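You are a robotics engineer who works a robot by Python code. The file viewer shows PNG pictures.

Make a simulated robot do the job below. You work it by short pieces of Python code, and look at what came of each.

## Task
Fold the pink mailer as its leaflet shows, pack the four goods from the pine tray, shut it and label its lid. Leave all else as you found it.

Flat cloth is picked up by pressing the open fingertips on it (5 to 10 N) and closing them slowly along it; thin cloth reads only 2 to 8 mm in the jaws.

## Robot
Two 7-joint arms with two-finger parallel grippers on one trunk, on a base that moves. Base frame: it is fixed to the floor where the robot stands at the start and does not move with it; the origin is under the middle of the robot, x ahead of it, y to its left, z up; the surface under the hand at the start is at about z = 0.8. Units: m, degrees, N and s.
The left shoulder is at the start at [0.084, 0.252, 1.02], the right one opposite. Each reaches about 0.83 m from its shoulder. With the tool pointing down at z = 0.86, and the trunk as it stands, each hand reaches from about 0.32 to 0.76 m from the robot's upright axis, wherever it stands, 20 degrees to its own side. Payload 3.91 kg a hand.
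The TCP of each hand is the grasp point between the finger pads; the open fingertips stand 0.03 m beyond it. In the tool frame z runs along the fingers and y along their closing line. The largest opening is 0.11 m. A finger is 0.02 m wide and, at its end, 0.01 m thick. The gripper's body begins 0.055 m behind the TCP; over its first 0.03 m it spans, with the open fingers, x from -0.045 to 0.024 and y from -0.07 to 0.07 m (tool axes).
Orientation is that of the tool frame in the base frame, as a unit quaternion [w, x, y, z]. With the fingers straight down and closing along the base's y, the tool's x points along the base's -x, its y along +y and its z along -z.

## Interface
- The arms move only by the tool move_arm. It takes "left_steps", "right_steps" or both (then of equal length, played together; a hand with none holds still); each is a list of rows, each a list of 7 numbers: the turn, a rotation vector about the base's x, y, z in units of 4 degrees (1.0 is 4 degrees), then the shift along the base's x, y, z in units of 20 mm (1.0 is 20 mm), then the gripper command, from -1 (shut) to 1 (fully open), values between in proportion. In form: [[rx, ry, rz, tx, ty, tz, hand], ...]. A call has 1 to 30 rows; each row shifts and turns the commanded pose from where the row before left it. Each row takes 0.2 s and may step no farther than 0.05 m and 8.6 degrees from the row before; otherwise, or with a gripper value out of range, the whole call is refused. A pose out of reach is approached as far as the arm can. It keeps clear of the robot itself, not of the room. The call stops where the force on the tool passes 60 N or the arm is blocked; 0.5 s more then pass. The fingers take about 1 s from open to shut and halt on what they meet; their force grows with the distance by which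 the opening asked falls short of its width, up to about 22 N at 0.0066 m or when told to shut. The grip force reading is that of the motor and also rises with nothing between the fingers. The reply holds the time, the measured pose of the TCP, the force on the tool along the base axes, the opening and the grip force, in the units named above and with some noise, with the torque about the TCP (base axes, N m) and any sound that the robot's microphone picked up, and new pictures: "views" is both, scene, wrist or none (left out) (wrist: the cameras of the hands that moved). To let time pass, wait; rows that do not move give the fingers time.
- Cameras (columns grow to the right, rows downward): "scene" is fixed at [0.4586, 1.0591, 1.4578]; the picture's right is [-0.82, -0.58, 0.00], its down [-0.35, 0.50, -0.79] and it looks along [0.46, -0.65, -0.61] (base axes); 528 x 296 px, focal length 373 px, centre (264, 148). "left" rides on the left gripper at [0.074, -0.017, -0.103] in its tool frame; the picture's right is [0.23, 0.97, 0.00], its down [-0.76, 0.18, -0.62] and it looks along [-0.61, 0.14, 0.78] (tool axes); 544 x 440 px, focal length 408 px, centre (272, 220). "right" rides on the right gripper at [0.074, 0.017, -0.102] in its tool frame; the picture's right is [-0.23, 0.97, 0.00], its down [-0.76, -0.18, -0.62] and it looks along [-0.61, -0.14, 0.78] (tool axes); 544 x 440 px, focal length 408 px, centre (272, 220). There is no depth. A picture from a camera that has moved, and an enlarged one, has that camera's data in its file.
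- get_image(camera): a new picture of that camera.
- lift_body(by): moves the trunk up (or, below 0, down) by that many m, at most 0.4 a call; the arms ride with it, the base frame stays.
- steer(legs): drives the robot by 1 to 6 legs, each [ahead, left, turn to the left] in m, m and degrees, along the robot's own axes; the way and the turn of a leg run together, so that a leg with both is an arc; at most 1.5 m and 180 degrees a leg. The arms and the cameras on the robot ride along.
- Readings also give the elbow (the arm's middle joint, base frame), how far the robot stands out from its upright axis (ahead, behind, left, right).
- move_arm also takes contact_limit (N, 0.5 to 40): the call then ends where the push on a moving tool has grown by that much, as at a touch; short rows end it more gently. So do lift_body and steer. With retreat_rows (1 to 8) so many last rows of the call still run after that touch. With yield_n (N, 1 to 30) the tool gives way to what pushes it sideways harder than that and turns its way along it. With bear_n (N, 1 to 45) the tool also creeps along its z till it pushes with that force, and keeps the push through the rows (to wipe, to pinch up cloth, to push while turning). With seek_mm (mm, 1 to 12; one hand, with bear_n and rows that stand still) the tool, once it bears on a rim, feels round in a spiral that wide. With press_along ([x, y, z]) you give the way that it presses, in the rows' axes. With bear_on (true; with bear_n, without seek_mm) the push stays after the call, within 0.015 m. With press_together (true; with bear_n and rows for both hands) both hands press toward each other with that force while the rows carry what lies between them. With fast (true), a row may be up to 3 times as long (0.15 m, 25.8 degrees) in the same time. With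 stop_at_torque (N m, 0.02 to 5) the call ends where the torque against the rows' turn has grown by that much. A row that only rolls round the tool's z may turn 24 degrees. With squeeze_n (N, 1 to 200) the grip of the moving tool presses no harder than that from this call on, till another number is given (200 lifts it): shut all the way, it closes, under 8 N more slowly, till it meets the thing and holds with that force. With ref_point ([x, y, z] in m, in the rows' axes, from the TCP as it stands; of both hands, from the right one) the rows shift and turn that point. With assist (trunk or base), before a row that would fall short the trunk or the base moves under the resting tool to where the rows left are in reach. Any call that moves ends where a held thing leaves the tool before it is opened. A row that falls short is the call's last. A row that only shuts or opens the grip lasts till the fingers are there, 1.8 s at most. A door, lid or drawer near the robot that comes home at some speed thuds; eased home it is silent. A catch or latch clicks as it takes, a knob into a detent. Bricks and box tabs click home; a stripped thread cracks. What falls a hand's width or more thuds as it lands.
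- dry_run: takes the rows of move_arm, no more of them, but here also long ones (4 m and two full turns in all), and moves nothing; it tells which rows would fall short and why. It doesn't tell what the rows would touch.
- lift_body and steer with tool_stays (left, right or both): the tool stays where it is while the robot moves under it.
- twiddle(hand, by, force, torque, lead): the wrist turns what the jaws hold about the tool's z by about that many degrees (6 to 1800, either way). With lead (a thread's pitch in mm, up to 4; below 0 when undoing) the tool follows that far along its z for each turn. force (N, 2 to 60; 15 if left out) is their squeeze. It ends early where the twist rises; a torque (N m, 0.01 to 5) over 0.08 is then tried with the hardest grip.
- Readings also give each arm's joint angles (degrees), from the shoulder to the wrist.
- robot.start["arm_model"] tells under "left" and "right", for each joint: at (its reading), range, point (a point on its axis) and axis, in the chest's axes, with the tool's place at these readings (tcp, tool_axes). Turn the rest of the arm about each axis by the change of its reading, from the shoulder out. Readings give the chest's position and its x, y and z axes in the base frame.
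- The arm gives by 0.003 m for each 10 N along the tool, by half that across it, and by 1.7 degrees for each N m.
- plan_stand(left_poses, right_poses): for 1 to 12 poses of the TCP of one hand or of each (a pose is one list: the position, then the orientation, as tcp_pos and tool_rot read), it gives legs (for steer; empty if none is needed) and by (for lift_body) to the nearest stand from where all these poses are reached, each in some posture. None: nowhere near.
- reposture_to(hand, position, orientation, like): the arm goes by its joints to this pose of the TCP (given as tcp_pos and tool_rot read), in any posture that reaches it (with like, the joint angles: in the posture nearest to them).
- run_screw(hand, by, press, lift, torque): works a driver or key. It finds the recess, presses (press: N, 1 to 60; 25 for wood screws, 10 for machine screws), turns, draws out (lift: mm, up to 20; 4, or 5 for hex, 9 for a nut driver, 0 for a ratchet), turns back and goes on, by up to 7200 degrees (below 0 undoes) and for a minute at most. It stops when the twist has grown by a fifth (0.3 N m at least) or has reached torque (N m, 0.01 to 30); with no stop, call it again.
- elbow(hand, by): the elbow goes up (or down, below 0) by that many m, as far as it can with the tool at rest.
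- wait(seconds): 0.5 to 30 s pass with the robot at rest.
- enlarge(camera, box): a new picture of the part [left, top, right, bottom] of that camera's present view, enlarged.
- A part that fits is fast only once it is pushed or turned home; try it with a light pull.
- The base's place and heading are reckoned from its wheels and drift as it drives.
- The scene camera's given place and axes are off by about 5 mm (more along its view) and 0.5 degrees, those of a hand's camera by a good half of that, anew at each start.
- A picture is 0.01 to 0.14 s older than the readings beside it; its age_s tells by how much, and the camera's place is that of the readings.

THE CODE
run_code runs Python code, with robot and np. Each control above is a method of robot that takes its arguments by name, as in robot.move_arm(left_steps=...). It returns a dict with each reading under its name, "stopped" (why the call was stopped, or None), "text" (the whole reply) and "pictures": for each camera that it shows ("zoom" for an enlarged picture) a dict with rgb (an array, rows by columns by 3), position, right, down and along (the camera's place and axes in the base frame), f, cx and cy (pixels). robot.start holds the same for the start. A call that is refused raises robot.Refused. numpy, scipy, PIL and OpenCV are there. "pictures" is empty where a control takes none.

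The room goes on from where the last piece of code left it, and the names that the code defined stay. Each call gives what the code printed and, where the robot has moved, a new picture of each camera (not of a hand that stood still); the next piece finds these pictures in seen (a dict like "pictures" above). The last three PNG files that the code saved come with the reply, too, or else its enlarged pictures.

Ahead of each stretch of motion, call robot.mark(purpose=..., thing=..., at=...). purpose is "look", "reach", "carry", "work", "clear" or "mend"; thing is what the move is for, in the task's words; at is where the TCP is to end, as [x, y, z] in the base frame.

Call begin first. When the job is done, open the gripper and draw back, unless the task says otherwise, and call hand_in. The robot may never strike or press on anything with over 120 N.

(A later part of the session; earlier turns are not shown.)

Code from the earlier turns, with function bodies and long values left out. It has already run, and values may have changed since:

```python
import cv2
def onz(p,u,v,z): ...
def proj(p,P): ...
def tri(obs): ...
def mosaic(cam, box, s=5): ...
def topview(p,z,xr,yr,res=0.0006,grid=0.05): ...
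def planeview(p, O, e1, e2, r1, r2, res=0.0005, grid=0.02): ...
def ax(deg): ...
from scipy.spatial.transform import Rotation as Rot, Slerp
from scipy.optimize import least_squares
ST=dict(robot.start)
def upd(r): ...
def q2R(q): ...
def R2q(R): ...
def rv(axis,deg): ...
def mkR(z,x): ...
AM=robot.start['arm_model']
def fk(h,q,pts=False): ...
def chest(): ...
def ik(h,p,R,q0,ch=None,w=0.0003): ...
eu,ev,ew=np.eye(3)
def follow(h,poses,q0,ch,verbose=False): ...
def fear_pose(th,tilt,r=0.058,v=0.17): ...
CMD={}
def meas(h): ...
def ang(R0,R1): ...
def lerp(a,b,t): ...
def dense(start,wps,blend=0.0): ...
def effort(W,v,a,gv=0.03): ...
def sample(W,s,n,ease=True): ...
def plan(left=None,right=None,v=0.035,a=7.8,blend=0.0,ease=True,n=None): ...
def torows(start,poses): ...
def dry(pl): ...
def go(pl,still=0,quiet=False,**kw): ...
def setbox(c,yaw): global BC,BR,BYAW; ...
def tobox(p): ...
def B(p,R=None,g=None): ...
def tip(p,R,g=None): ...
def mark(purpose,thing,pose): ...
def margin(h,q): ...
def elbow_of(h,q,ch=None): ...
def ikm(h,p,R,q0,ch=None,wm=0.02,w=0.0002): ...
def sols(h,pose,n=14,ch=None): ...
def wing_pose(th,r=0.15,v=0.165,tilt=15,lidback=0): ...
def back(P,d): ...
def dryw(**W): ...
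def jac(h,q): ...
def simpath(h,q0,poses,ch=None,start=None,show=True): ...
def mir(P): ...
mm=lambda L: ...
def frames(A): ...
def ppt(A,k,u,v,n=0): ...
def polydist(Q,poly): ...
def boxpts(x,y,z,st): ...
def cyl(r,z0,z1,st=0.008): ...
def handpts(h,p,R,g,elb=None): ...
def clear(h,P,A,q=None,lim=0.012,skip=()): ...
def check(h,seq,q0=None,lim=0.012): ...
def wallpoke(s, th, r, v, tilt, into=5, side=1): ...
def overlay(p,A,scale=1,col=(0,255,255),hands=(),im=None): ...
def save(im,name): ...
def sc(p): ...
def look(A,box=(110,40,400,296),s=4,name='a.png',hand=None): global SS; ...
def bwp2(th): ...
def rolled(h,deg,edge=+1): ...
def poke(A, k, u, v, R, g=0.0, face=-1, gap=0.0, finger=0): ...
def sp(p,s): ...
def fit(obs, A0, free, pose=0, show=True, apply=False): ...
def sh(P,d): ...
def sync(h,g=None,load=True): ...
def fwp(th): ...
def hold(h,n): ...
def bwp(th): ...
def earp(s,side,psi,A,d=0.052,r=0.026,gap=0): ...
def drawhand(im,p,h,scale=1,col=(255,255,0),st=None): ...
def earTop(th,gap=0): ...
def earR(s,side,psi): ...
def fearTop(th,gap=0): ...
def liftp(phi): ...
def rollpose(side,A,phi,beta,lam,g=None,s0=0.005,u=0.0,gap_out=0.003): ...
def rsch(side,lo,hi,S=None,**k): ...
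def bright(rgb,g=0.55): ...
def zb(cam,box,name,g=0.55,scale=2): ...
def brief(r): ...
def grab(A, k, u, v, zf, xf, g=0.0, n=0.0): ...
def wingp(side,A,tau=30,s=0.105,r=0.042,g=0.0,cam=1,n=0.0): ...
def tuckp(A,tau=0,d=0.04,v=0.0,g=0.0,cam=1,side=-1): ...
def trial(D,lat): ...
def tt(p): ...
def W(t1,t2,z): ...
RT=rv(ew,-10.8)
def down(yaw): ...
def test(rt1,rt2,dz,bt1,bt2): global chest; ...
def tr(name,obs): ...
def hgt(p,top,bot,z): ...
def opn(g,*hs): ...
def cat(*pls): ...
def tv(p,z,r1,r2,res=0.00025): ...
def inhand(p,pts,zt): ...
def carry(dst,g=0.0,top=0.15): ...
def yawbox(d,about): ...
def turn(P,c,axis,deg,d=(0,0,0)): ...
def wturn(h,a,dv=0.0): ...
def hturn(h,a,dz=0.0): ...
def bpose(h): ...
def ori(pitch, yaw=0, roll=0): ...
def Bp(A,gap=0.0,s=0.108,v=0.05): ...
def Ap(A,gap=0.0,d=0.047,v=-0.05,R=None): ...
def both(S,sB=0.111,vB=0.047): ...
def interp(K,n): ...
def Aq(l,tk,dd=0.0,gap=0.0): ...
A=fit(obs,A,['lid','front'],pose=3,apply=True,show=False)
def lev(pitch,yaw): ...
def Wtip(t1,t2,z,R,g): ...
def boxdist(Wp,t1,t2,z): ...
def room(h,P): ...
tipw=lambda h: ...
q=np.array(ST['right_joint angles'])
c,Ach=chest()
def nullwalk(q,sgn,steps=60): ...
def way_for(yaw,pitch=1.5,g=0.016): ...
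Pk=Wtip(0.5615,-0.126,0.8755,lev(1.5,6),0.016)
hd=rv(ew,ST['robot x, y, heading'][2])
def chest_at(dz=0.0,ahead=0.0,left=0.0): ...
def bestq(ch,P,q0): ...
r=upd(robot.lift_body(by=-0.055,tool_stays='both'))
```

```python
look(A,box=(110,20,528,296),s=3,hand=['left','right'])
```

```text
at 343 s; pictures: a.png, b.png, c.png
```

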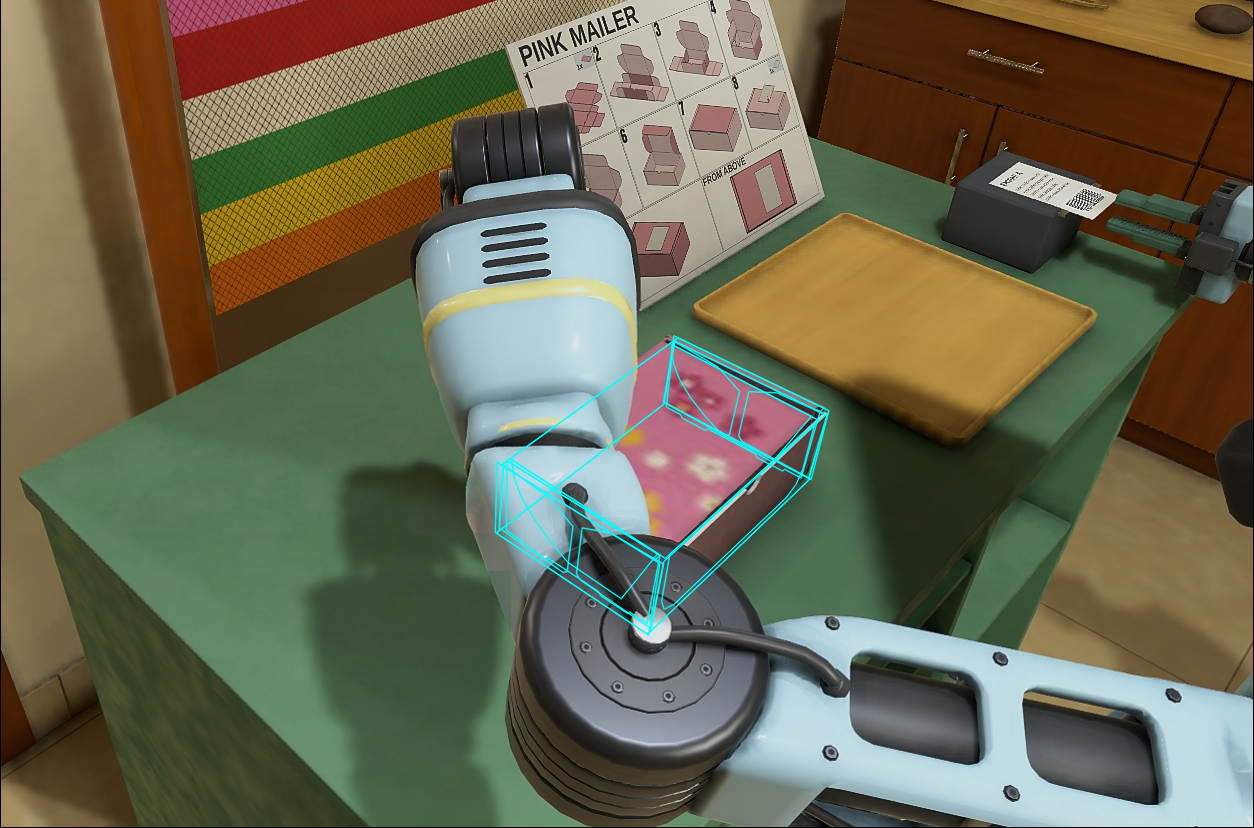

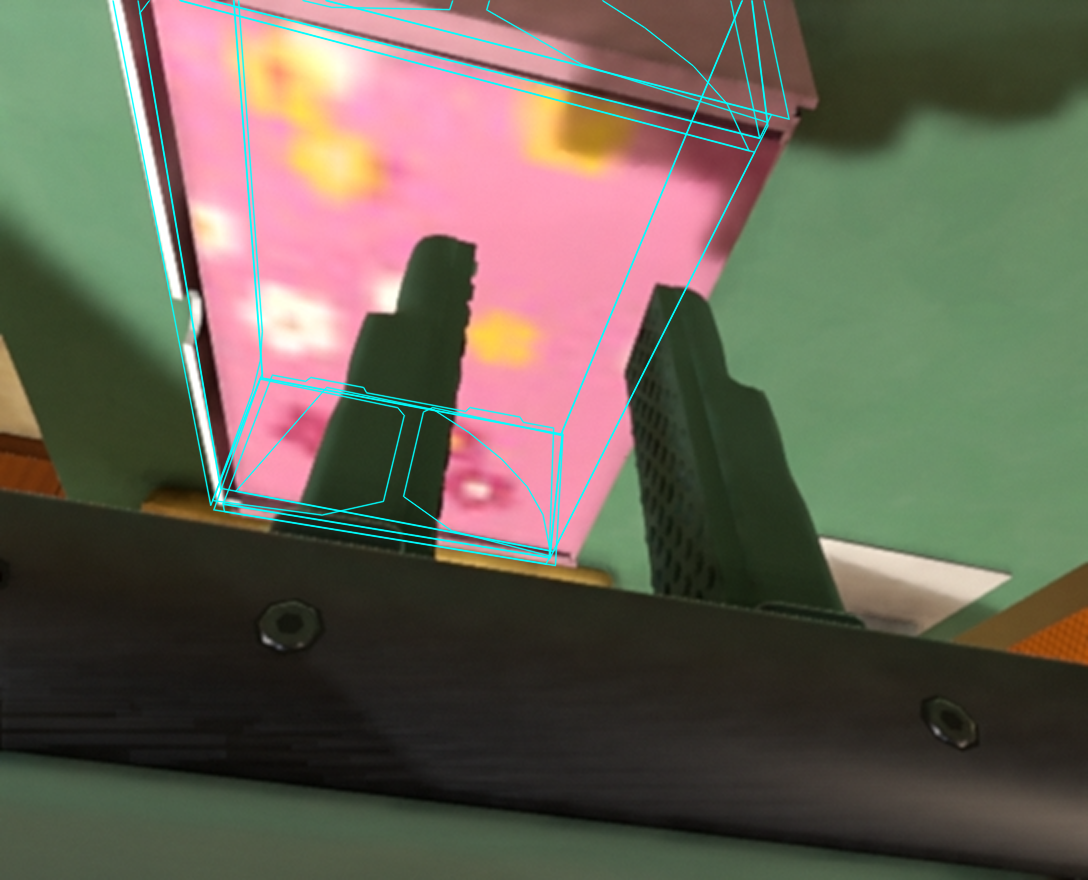

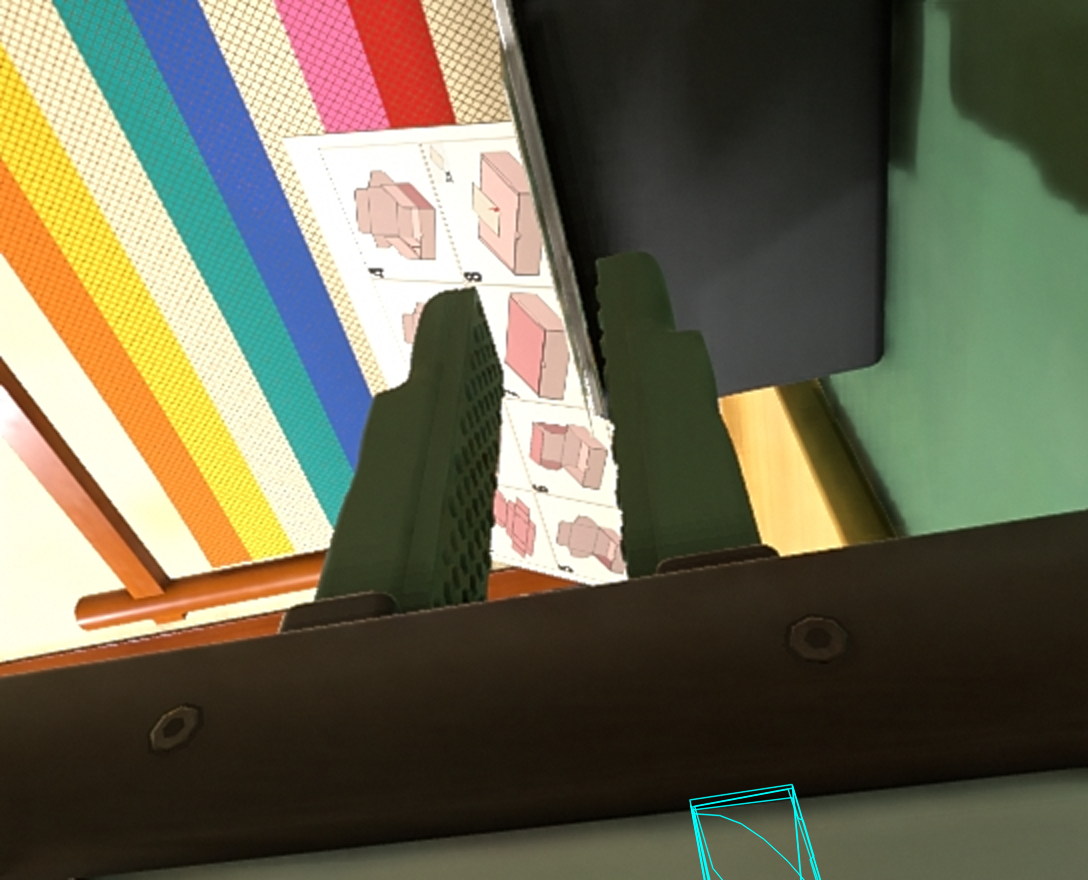

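```python
Z1=zb('scene',[420,55,528,125],'a.png',g=1.0)
p=robot.get_image(camera='right')['pictures']['right']
im=cv2.resize(p['rgb'],None,fx=2,fy=2,interpolation=cv2.INTER_CUBIC).copy()
pts=[W(0.543,-0.126-0.038,0.8755),W(0.543,-0.126+0.038,0.8755),W(0.567,-0.126+0.038,0.8755),W(0.567,-0.126-0.038,0.8755)]
for q in pts:
    x,y=proj(p,q)*2;print(x,y);cv2.circle(im,(int(x),int(y)),5,(255,0,0),1)
save(im,'b.png');print(tt(np.array(p['position'])))
Z2=zb('right',[210,0,350,240],'c.png',g=0.8)
```

```text
496.0465134285475 85.8592325712226
586.2109028558023 440.00864820883805
578.4492572240168 378.6784856895848
497.08846236532395 49.64456177975194
[ 0.403  -0.1997  0.8647]
at 343 s; pictures: a.png, b.png, c.png
```

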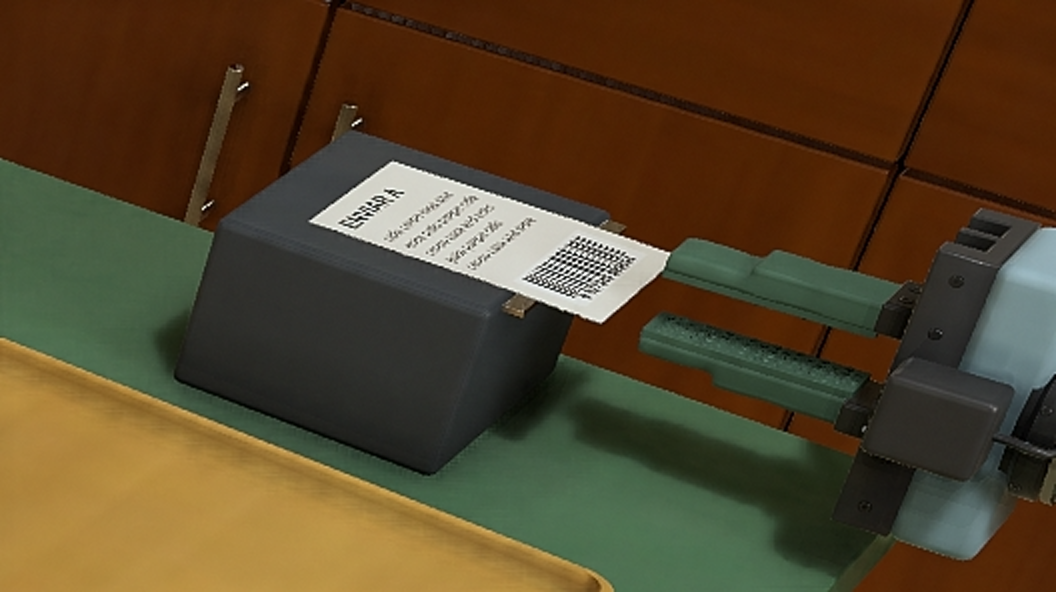

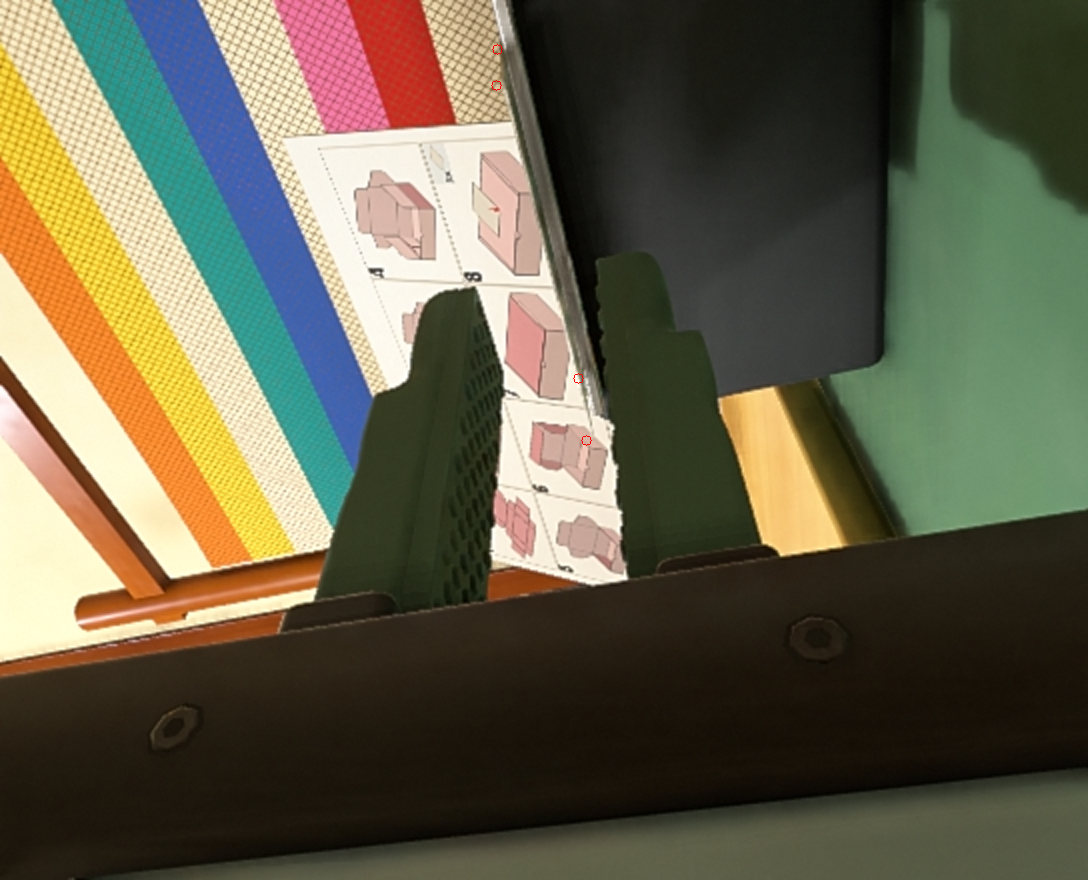

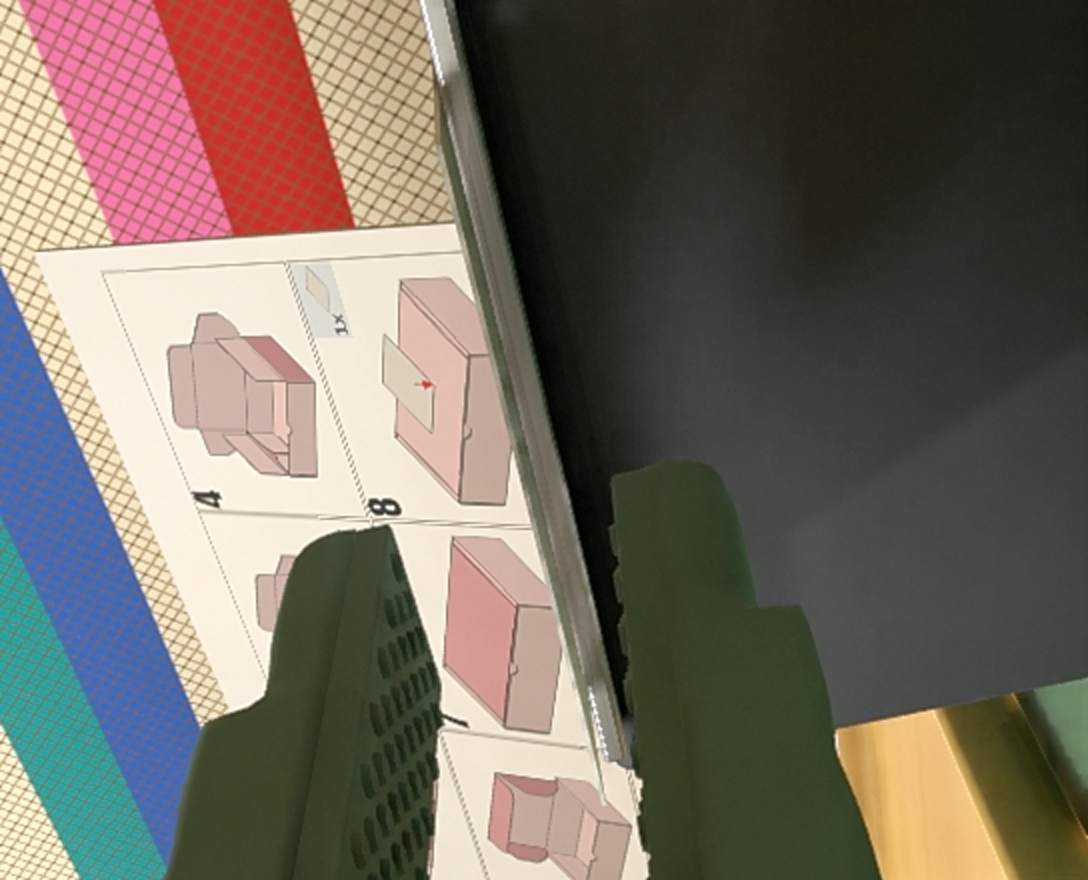

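```python
p0,R0=meas('right');g0=ST['right_opening'] if 'right_opening' in ST else 0.02
print(g0, [k for k in ST.keys()])
for (x,y),ob in (((0.01,-1),(388,526)),((-0.01,-1),(440,690)),((0.01,1),(613,475))):
    q=p0+R0@np.array([x,y*g0/2,0.03]);print(proj(Z2,q).round(0),ob)
for z in (0.8755,0.8735,0.8725):
  for t1,t2 in ((0.543,-0.164),(0.567,-0.164),(0.543,-0.088)):
    print(z,t1,t2,proj(Z2,W(t1,t2,z)).round(0))
# scene check
for (x,y),nm in (((0.01,-1),'up right'),((-0.01,-1),'up left'),((0.01,1),'low right'),((-0.01,1),'low left')):
    q=p0+R0@np.array([x,y*g0/2,0.03]);print(nm,proj(Z1,q).round(0))
for z in (0.8755,0.873):
  print([tt(onz(Z1,x,y,z)).round(4) for x,y in ((600,322),(672,255),(392,162),(309,222))])
```

```text
0.0201 ['stopped', 'text', 'clock', 'left_tcp_pos', 'left_tool_rot', 'left_force', 'left_torque', 'left_opening', 'left_grip_force', 'left_joint angles', 'left_elbow', 'right_tcp_pos', 'right_tool_rot', 'right_force', 'right_torque', 'right_opening', 'right_grip_force', 'right_joint angles', 'right_elbow', 'trunk travel left (down, up)', 'robot x, y, heading', 'stands out', 'chest position', 'chest axes', 'pictures', 'arm_model', 'left_mean force', 'right_mean force', "left joints allow a turn about the tool's z of", "right joints allow a turn about the tool's z of", 'right_still pressing with', 'stopped in row 5 (left hand)', 'left_still pressing with', 'stopped in row 5 (right hand)', 'stopped in row 9 (right hand)', 'heard', 'stopped in row 7 (right hand)', 'stopped in row 4 (right hand)', 'stopped in row 3 (right hand)', 'right hand out of reach, approached as far as the arm can']
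[390. 520.] (388, 526)
[442. 686.] (440, 690)
[592. 477.] (613, 475)
0.8755 0.543 -0.164 [427. 157.]
0.8755 0.567 -0.164 [429.  91.]
0.8755 0.543 -0.088 [592. 807.]
0.8735 0.543 -0.164 [449. 152.]
0.8735 0.567 -0.164 [448.  86.]
0.8735 0.543 -0.088 [608. 803.]
0.8725 0.543 -0.164 [459. 149.]
0.8725 0.567 -0.164 [457.  83.]
0.8725 0.543 -0.088 [617. 802.]
up right [680. 242.]
up left [660. 260.]
low right [663. 290.]
low left [643. 308.]
[array([ 0.537 , -0.0738,  0.8755]), array([ 0.539 , -0.1471,  0.8755]), array([ 0.6496, -0.1468,  0.8755]), array([ 0.6492, -0.0724,  0.8755])]
[array([ 0.5382, -0.0789,  0.873 ]), array([ 0.5403, -0.1525,  0.873 ]), array([ 0.6513, -0.1523,  0.873 ]), array([ 0.6509, -0.0776,  0.873 ])]
at 343 s; pictures: none, as the robot has not moved
```

```python
Rp=lev(1.5,0.6);Pk=Wtip(0.5615,-0.126,0.8748,Rp,0.02)
print(room('right',Pk))
mark('reach','label',Pk)
pl=plan(right=[Pk],v=0.008)
dry(pl)
r=go(pl,contact_limit=5)
if not r['stopped']:
    r=go(opn(0.0,'right'),still=2)
print(tipw('right'))
Z1=zb('scene',[420,55,528,125],'a.png',g=1.0)
Z2=zb('right',[180,0,380,300],'b.png',g=0.8)
```

```text
[2, 8, 75, 266]
dry 5 rows (every 1): every row is in reach
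t=344.9 stopped=None
 l p=[0.0241 0.1181 0.1794] F=[ 0.2 -0.5  0.3] T=[ 0.02 -0.02 -0.03] open=0.0302 grip=0.0 q=[128, 41, -78, 84, 103, -94, -43]
 r p=[-0.1252 -0.6494  0.0739] F=[ 0.3 -0.1  0. ] T=[0.01 0.01 0.01] open=0.0201 grip=0.1 q=[167, 127, -143, 115, -31, 0, 2]
  err right [ 0.4 -0.9 -0.4] 0.5
t=345.9 stopped=None
 l p=[0.0239 0.1182 0.1794] F=[-0.1  0.3  0.2] T=[-0.01 -0.01  0.01] open=0.0302 grip=0.0 q=[128, 41, -78, 84, 103, -94, -43]
 r p=[-0.1252 -0.6493  0.0751] F=[-0.3 -0.4  1.8] T=[-0.08 -0.09  0.01] open=0.0005 grip=21.3 q=[168, 128, -142, 115, -31, 1, 2]
  err right [ 0.4 -0.8  0.8] 0.5
[ 0.562  -0.1265  0.8756]
at 346 s; pictures: scene, right, a.png, b.png
```

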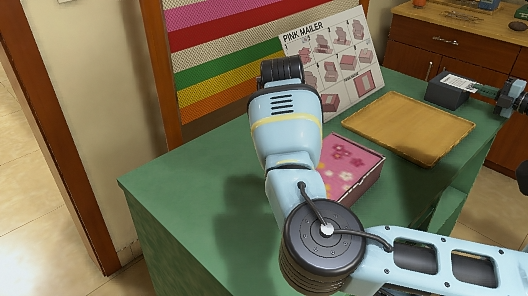

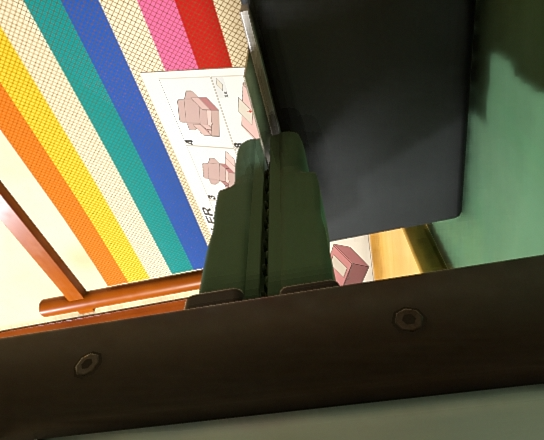

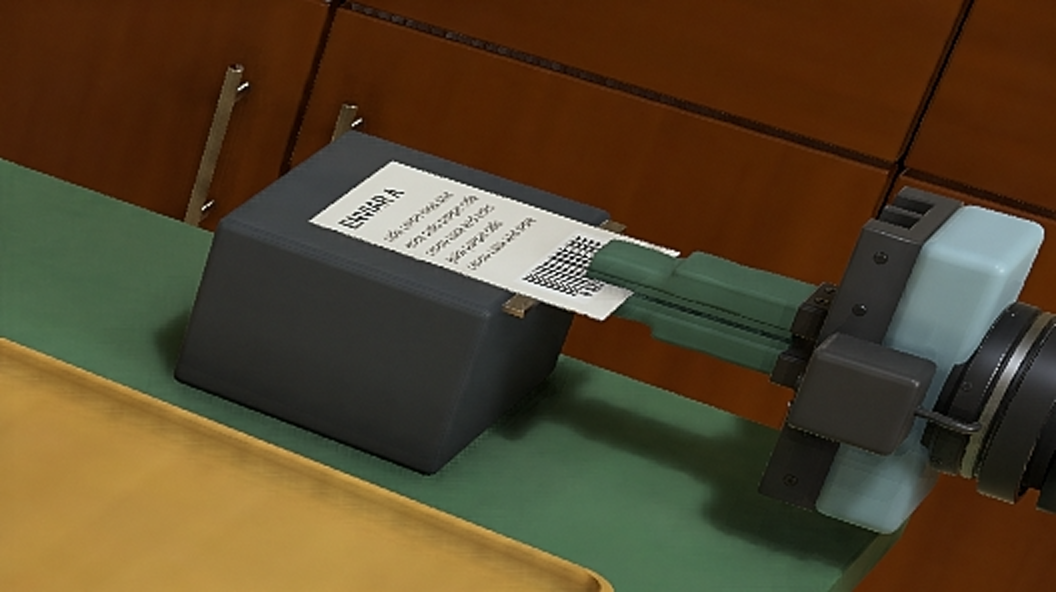

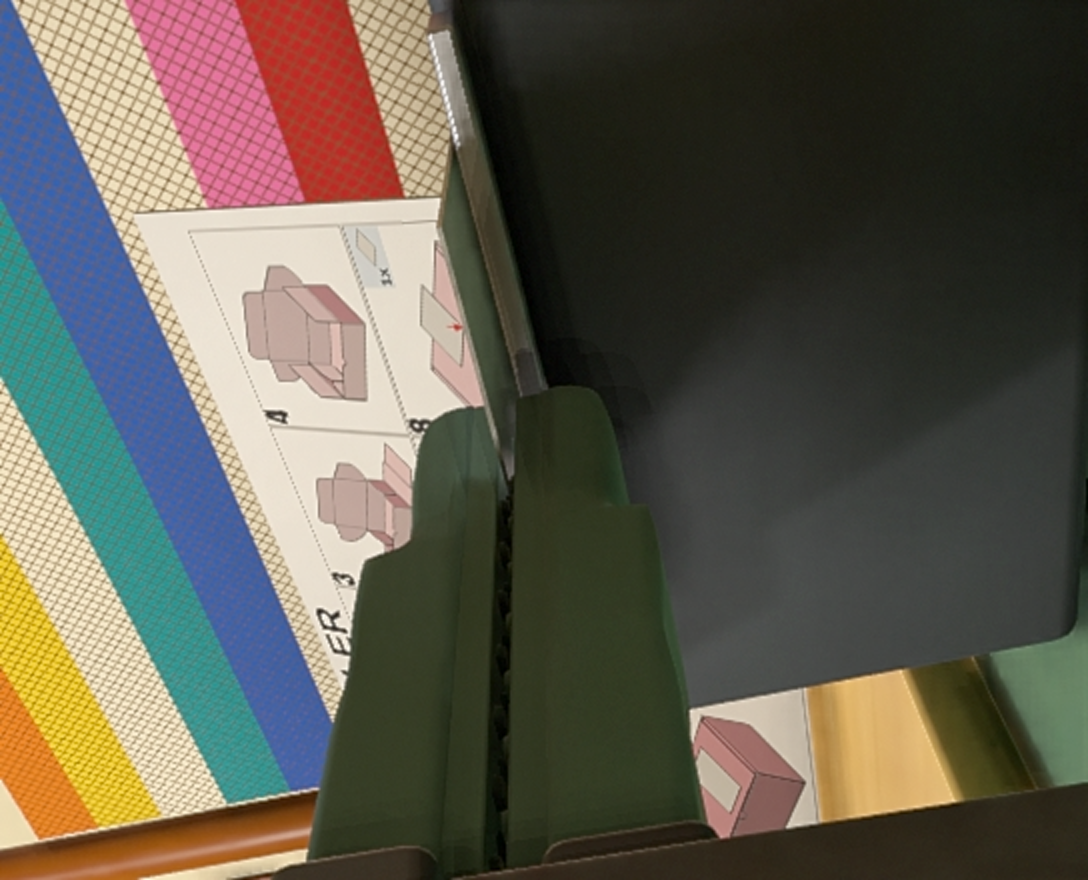

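```python
P1=Wtip(0.5625,-0.126,0.900,lev(10,0.6),0.0)
print(room('right',P1))
mark('work','label',P1)
pl=plan(right=[P1],v=0.005)
dry(pl)
r=go(pl,contact_limit=5)
print(tipw('right'),r['text'][:600])
Z1=zb('scene',[420,45,528,115],'a.png',g=1.0)
Z2=zb('right',[140,0,400,300],'b.png',g=0.8)
```

```text
[14, 11, 87, 264]
dry 8 rows (every 1): every row is in reach
t=347.8 stopped=None
 l p=[0.0241 0.1182 0.1793] F=[-0.4 -0.1  0.2] T=[-0.    0.01  0.01] open=0.0302 grip=0.2 q=[128, 41, -78, 84, 103, -94, -43]
 r p=[-0.1234 -0.6477  0.103 ] F=[-0.3 -0.1 -0.3] T=[-0.01  0.04 -0.02] open=0.0005 grip=20.8 q=[141, 115, -123, 119, -20, -7, 7]
  err right [ 1.1  0.7 -0.9] 0.3
[ 0.5634 -0.125   0.8991] clock: 347.8
left_tcp_pos: [0.7611, 0.5121, 0.9806]
left_tool_rot: [0.087, 0.75, 0.648, -0.1]
left_force: [-0.4, 0.0, 0.2]
left_torque: [0.0, 0.01, 0.01]
left_opening: 0.0302
left_grip_force: 0.2
left_joint angles: [127.5, 41.4, -77.9, 84.2, 102.7, -94.4, -42.7]
left_elbow: [0.5678, 0.7832, 1.0816]
right_tcp_pos: [0.5009, -0.2232, 0.9043]
right_tool_rot: [0.415, -0.49, 0.589, -0.492]
right_force: [-0.3, -0.1, -0.3]
right_torque: [0.0, 0.04, -0.02]
right_opening: 0.0005
right_grip_force: 20.8
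right_joint angles: [140.7, 115.0, -122.9, 119.0, -20.1, -7.2, 7.0]
right_elbow: [0.0193, -0.1446, 1.00
at 348 s; pictures: scene, right, a.png, b.png
```

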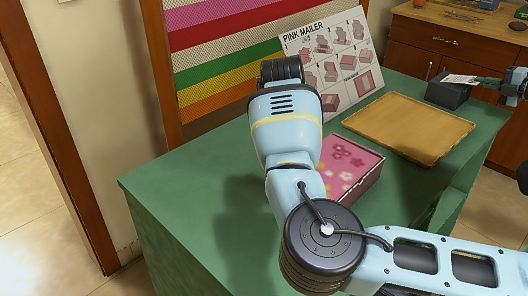

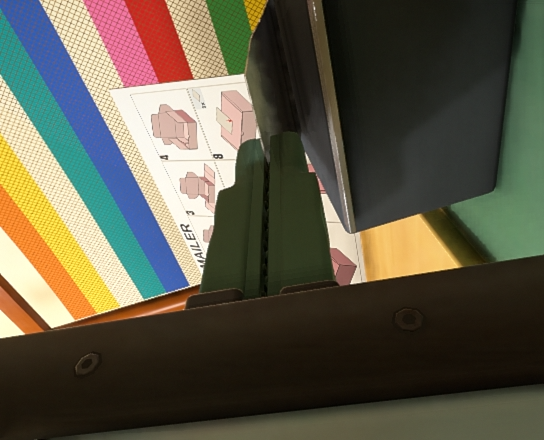

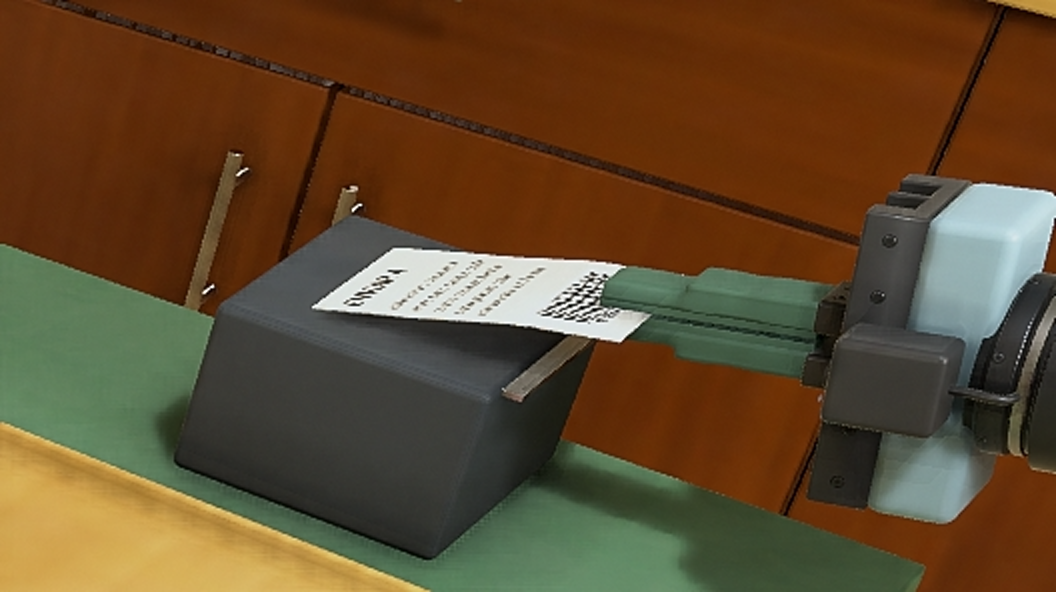

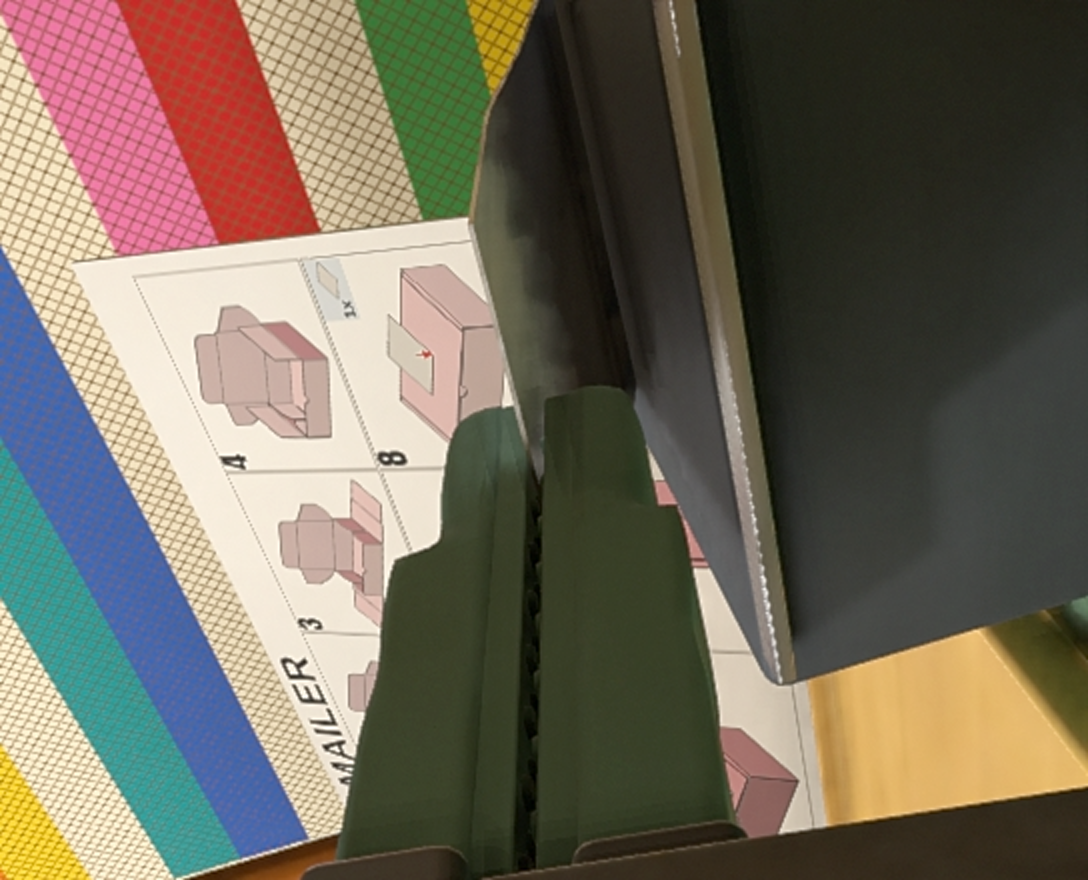

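```python
P2=Wtip(0.564,-0.125,0.925,lev(9,0.6),0.0);P3=Wtip(0.572,-0.105,0.948,lev(6,0.6),0.0)
mark('carry','label',tip((-0.039,-0.02,0.10),lev(8,0),0))
pl=plan(right=[P2,P3],v=0.008,blend=0.01)
dry(pl)
r=go(pl,contact_limit=3)
print(tipw('right'))
Z1=zb('scene',[420,40,528,110],'a.png',g=1.0)
Z2=zb('right',[140,0,400,300],'b.png',g=0.8)
```

```text
dry 9 rows (every 1): every row is in reach
t=350.4 stopped=None
 l p=[0.0241 0.1181 0.1794] F=[-0.2 -0.7  0.1] T=[-0.03  0.02  0.01] open=0.0302 grip=0.2 q=[128, 41, -78, 84, 103, -94, -43]
 r p=[-0.1145 -0.628   0.1479] F=[-0.6 -0.2  0.4] T=[0.01 0.02 0.01] open=0.0005 grip=21.2 q=[133, 113, -112, 124, -22, -12, 14]
  err right [-0.2  0.  -1.9] 0.4
[ 0.5718 -0.1049  0.946 ]
at 350 s; pictures: scene, right, a.png, b.png
```

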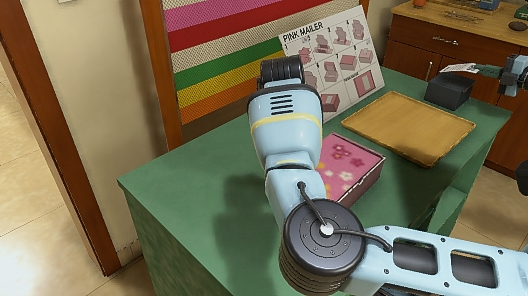

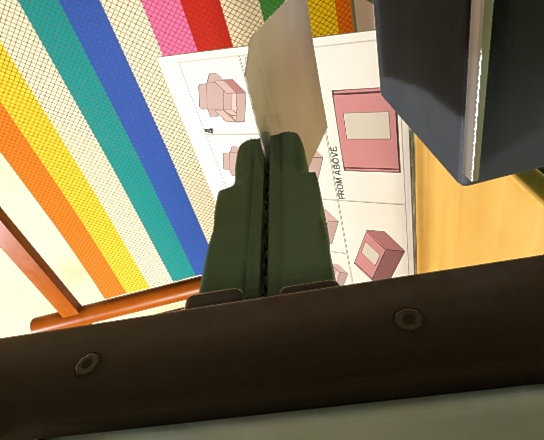

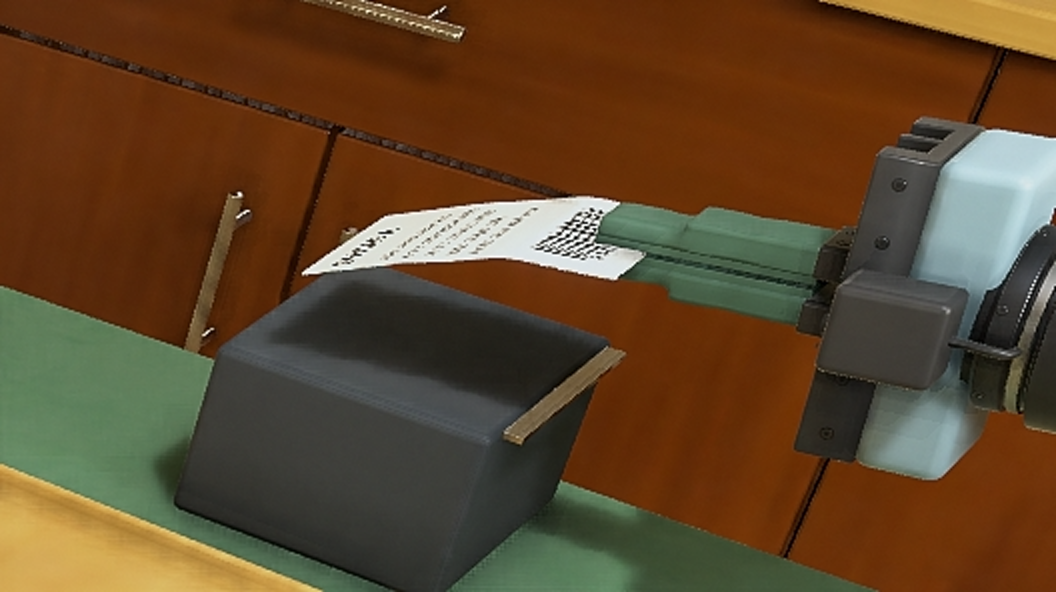

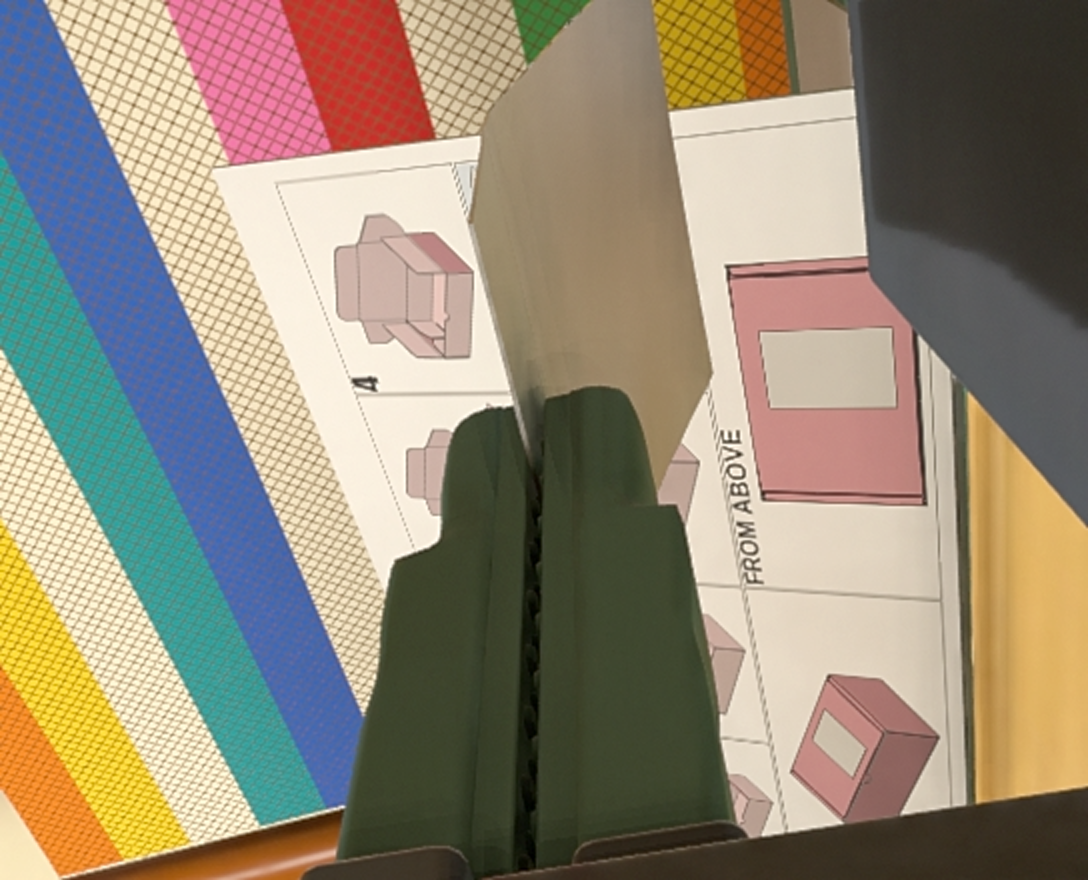

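```python
pR,RR=meas('right')
print('tool axes in table',(RT.T@RR).round(3))
L_=0.1145;Wd=0.0765
# scene offset from the fingertips
print('tips pred',proj(Z1,pR+RR@np.array([-0.01,0,0.03])).round(0),proj(Z1,pR+RR@np.array([0.01,0,0.03])).round(0))
Z3=zb('right',[200,0,360,180],'a.png',g=0.9)
Z4=zb('scene',[445,52,500,83],'b.png',g=1.0)
ZL=zb('left',[40,0,440,324],'c.png',g=0.9)
```

```text
tool axes in table [[ 0.013 -0.108  0.994]
 [-1.     0.006  0.013]
 [-0.008 -0.994 -0.108]]
tips pred [594. 228.] [615. 212.]
at 350 s; pictures: a.png, b.png, c.png
```

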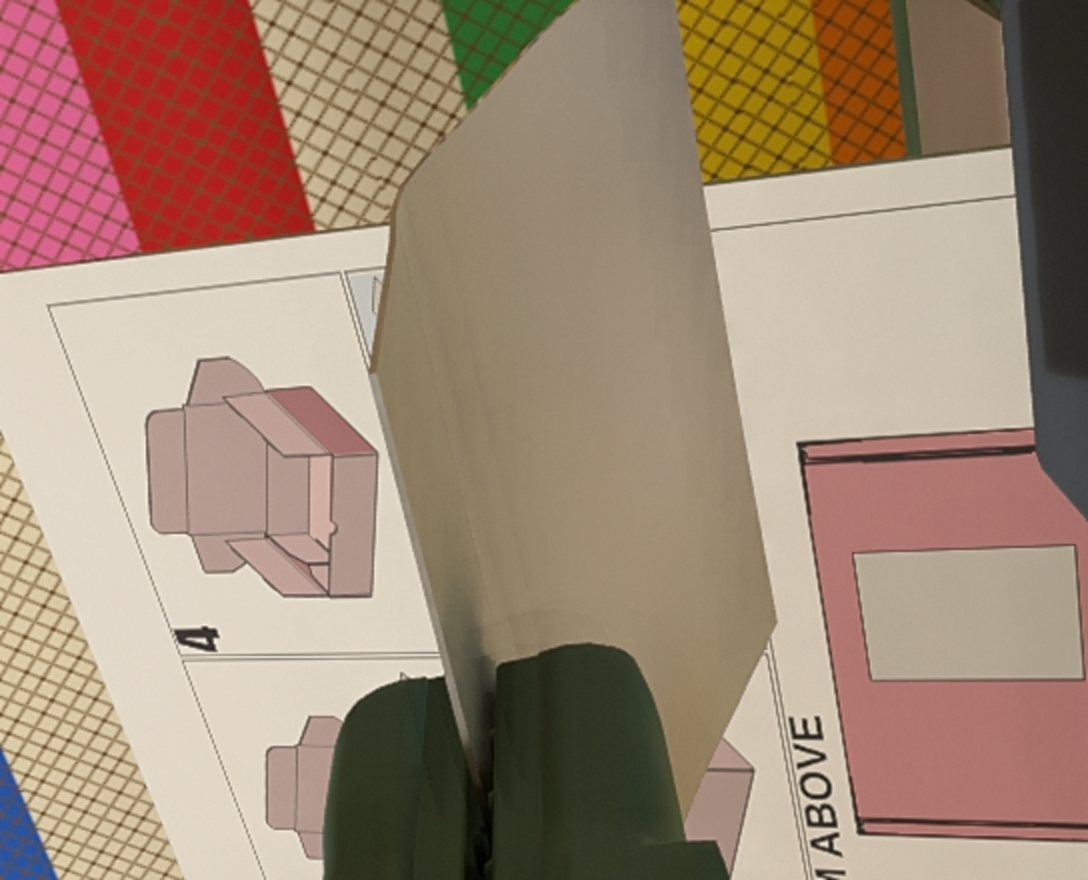

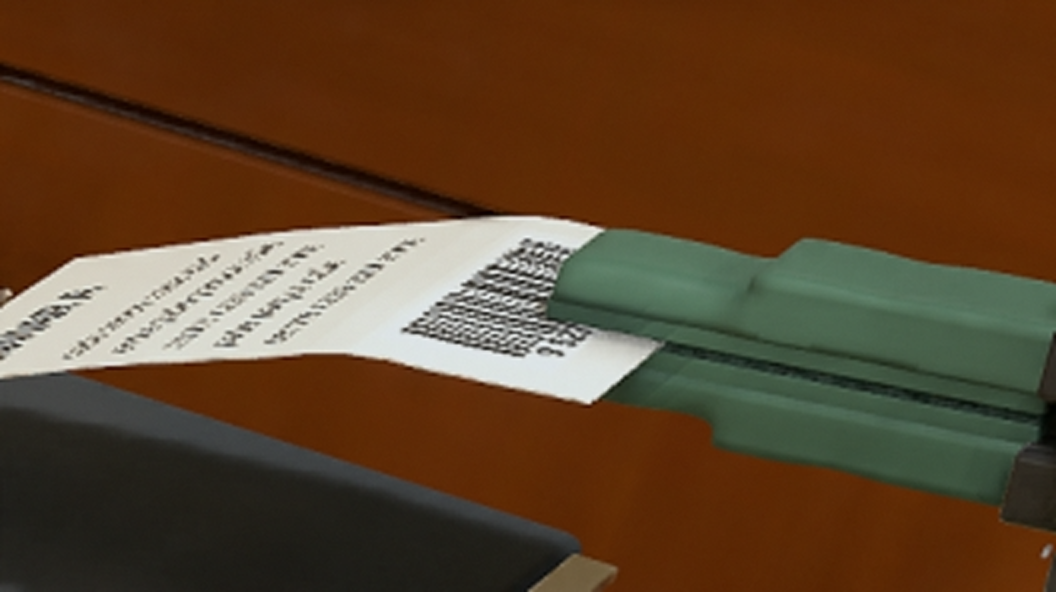

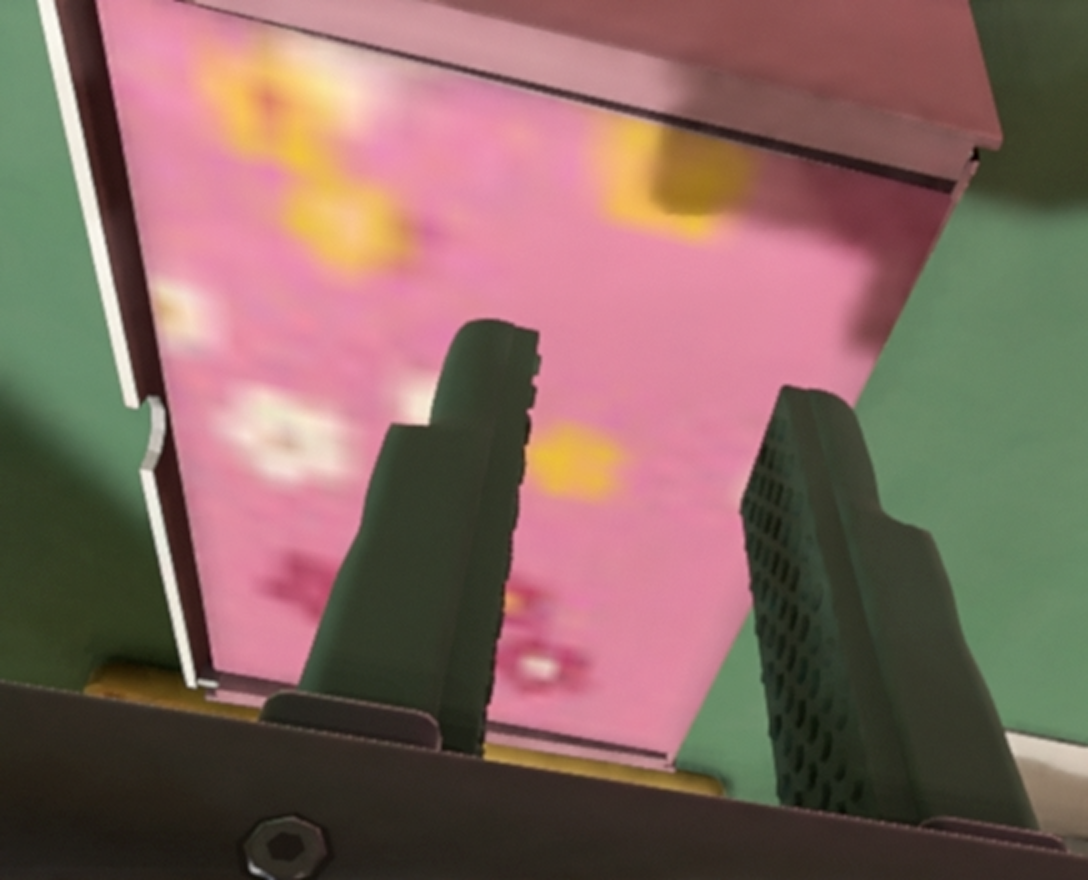

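```python
def lab_pt(x,s,side):
    z0,x0,yw,a,th1,th2=x[:6]
    # s from the near edge; returns tool coords (m)
    ss=np.linspace(0,s,60);th=np.where(ss<a,0,th1+(th2-th1)*np.clip((ss-a)/(0.04),0,1))
    dz=np.trapezoid(np.cos(np.radians(th)),ss) if s>0 else 0;dy=np.trapezoid(np.sin(np.radians(th)),ss) if s>0 else 0
    v=np.array([side*Wd/2,dy,dz]);c,sn=np.cos(np.radians(yw)),np.sin(np.radians(yw))
    return np.array([x0+c*v[0]+sn*v[2],v[1],z0-sn*v[0]+c*v[2]])
def ff(x):
    o=x[6:8];o2=x[8:10];res=[]
    Wp=lambda q:pR+RR@q
    for s,side,ob in ((L_,-1,(303,272)),(L_,1,(385,216)),(0,-1,(616,280)),(x[3],-1,(500,259))):
        res.append((proj(Z1,Wp(lab_pt(x,s,side)))+o-ob)/2)
    res.append((proj(Z1,Wp(np.array([-0.01,0,0.03])))+o-(599,243))/3)
    for s,side,ob in ((0,1,(372,372)),(x[3],1,(398,195)),(L_,-1,(777,622))):
        res.append((proj(Z3,Wp(lab_pt(x,s,side)))+o2-ob)/4)
    res.append((proj(Z3,Wp(np.array([0.01,0,0.03])))+o2-(480,668))/8)
    return np.concatenate(res)
s_=least_squares(ff,[0.011,0,0,0.033,15,25,0,0,0,0],x_scale=[.001,.001,1,.001,1,1,1,1,1,1],diff_step=1e-3)
print(s_.x.round(4),s_.fun.round(1));LX=s_.x
print('far end',lab_pt(LX,L_,0).round(4),'near',lab_pt(LX,0,0).round(4))
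```

```text
[  0.0135  -0.0008   0.2938   0.0391  17.8043  19.4776   5.0302  16.4698 -12.3783  12.8724] [-1.5  1.9  0.6  0.7 -0.7 -1.   1.6 -1.9 -0.   0.4  0.7  0.8  0.5 -1.7 -1.5  1.   0.6 -0.3]
far end [-0.0002  0.0244  0.1239] near [-0.0008  0.      0.0135]
at 350 s; pictures: none, as the robot has not moved
```

```python
ZS=zb('scene',[300,122,408,212],'a.png',g=0.8)
WL=robot.get_image(camera='left')['pictures']['left']
save(cv2.resize(WL['rgb'],None,fx=2,fy=2,interpolation=cv2.INTER_CUBIC),'b.png');WL2=sp(WL,2)
```

```text
at 350 s; pictures: a.png, b.png
```

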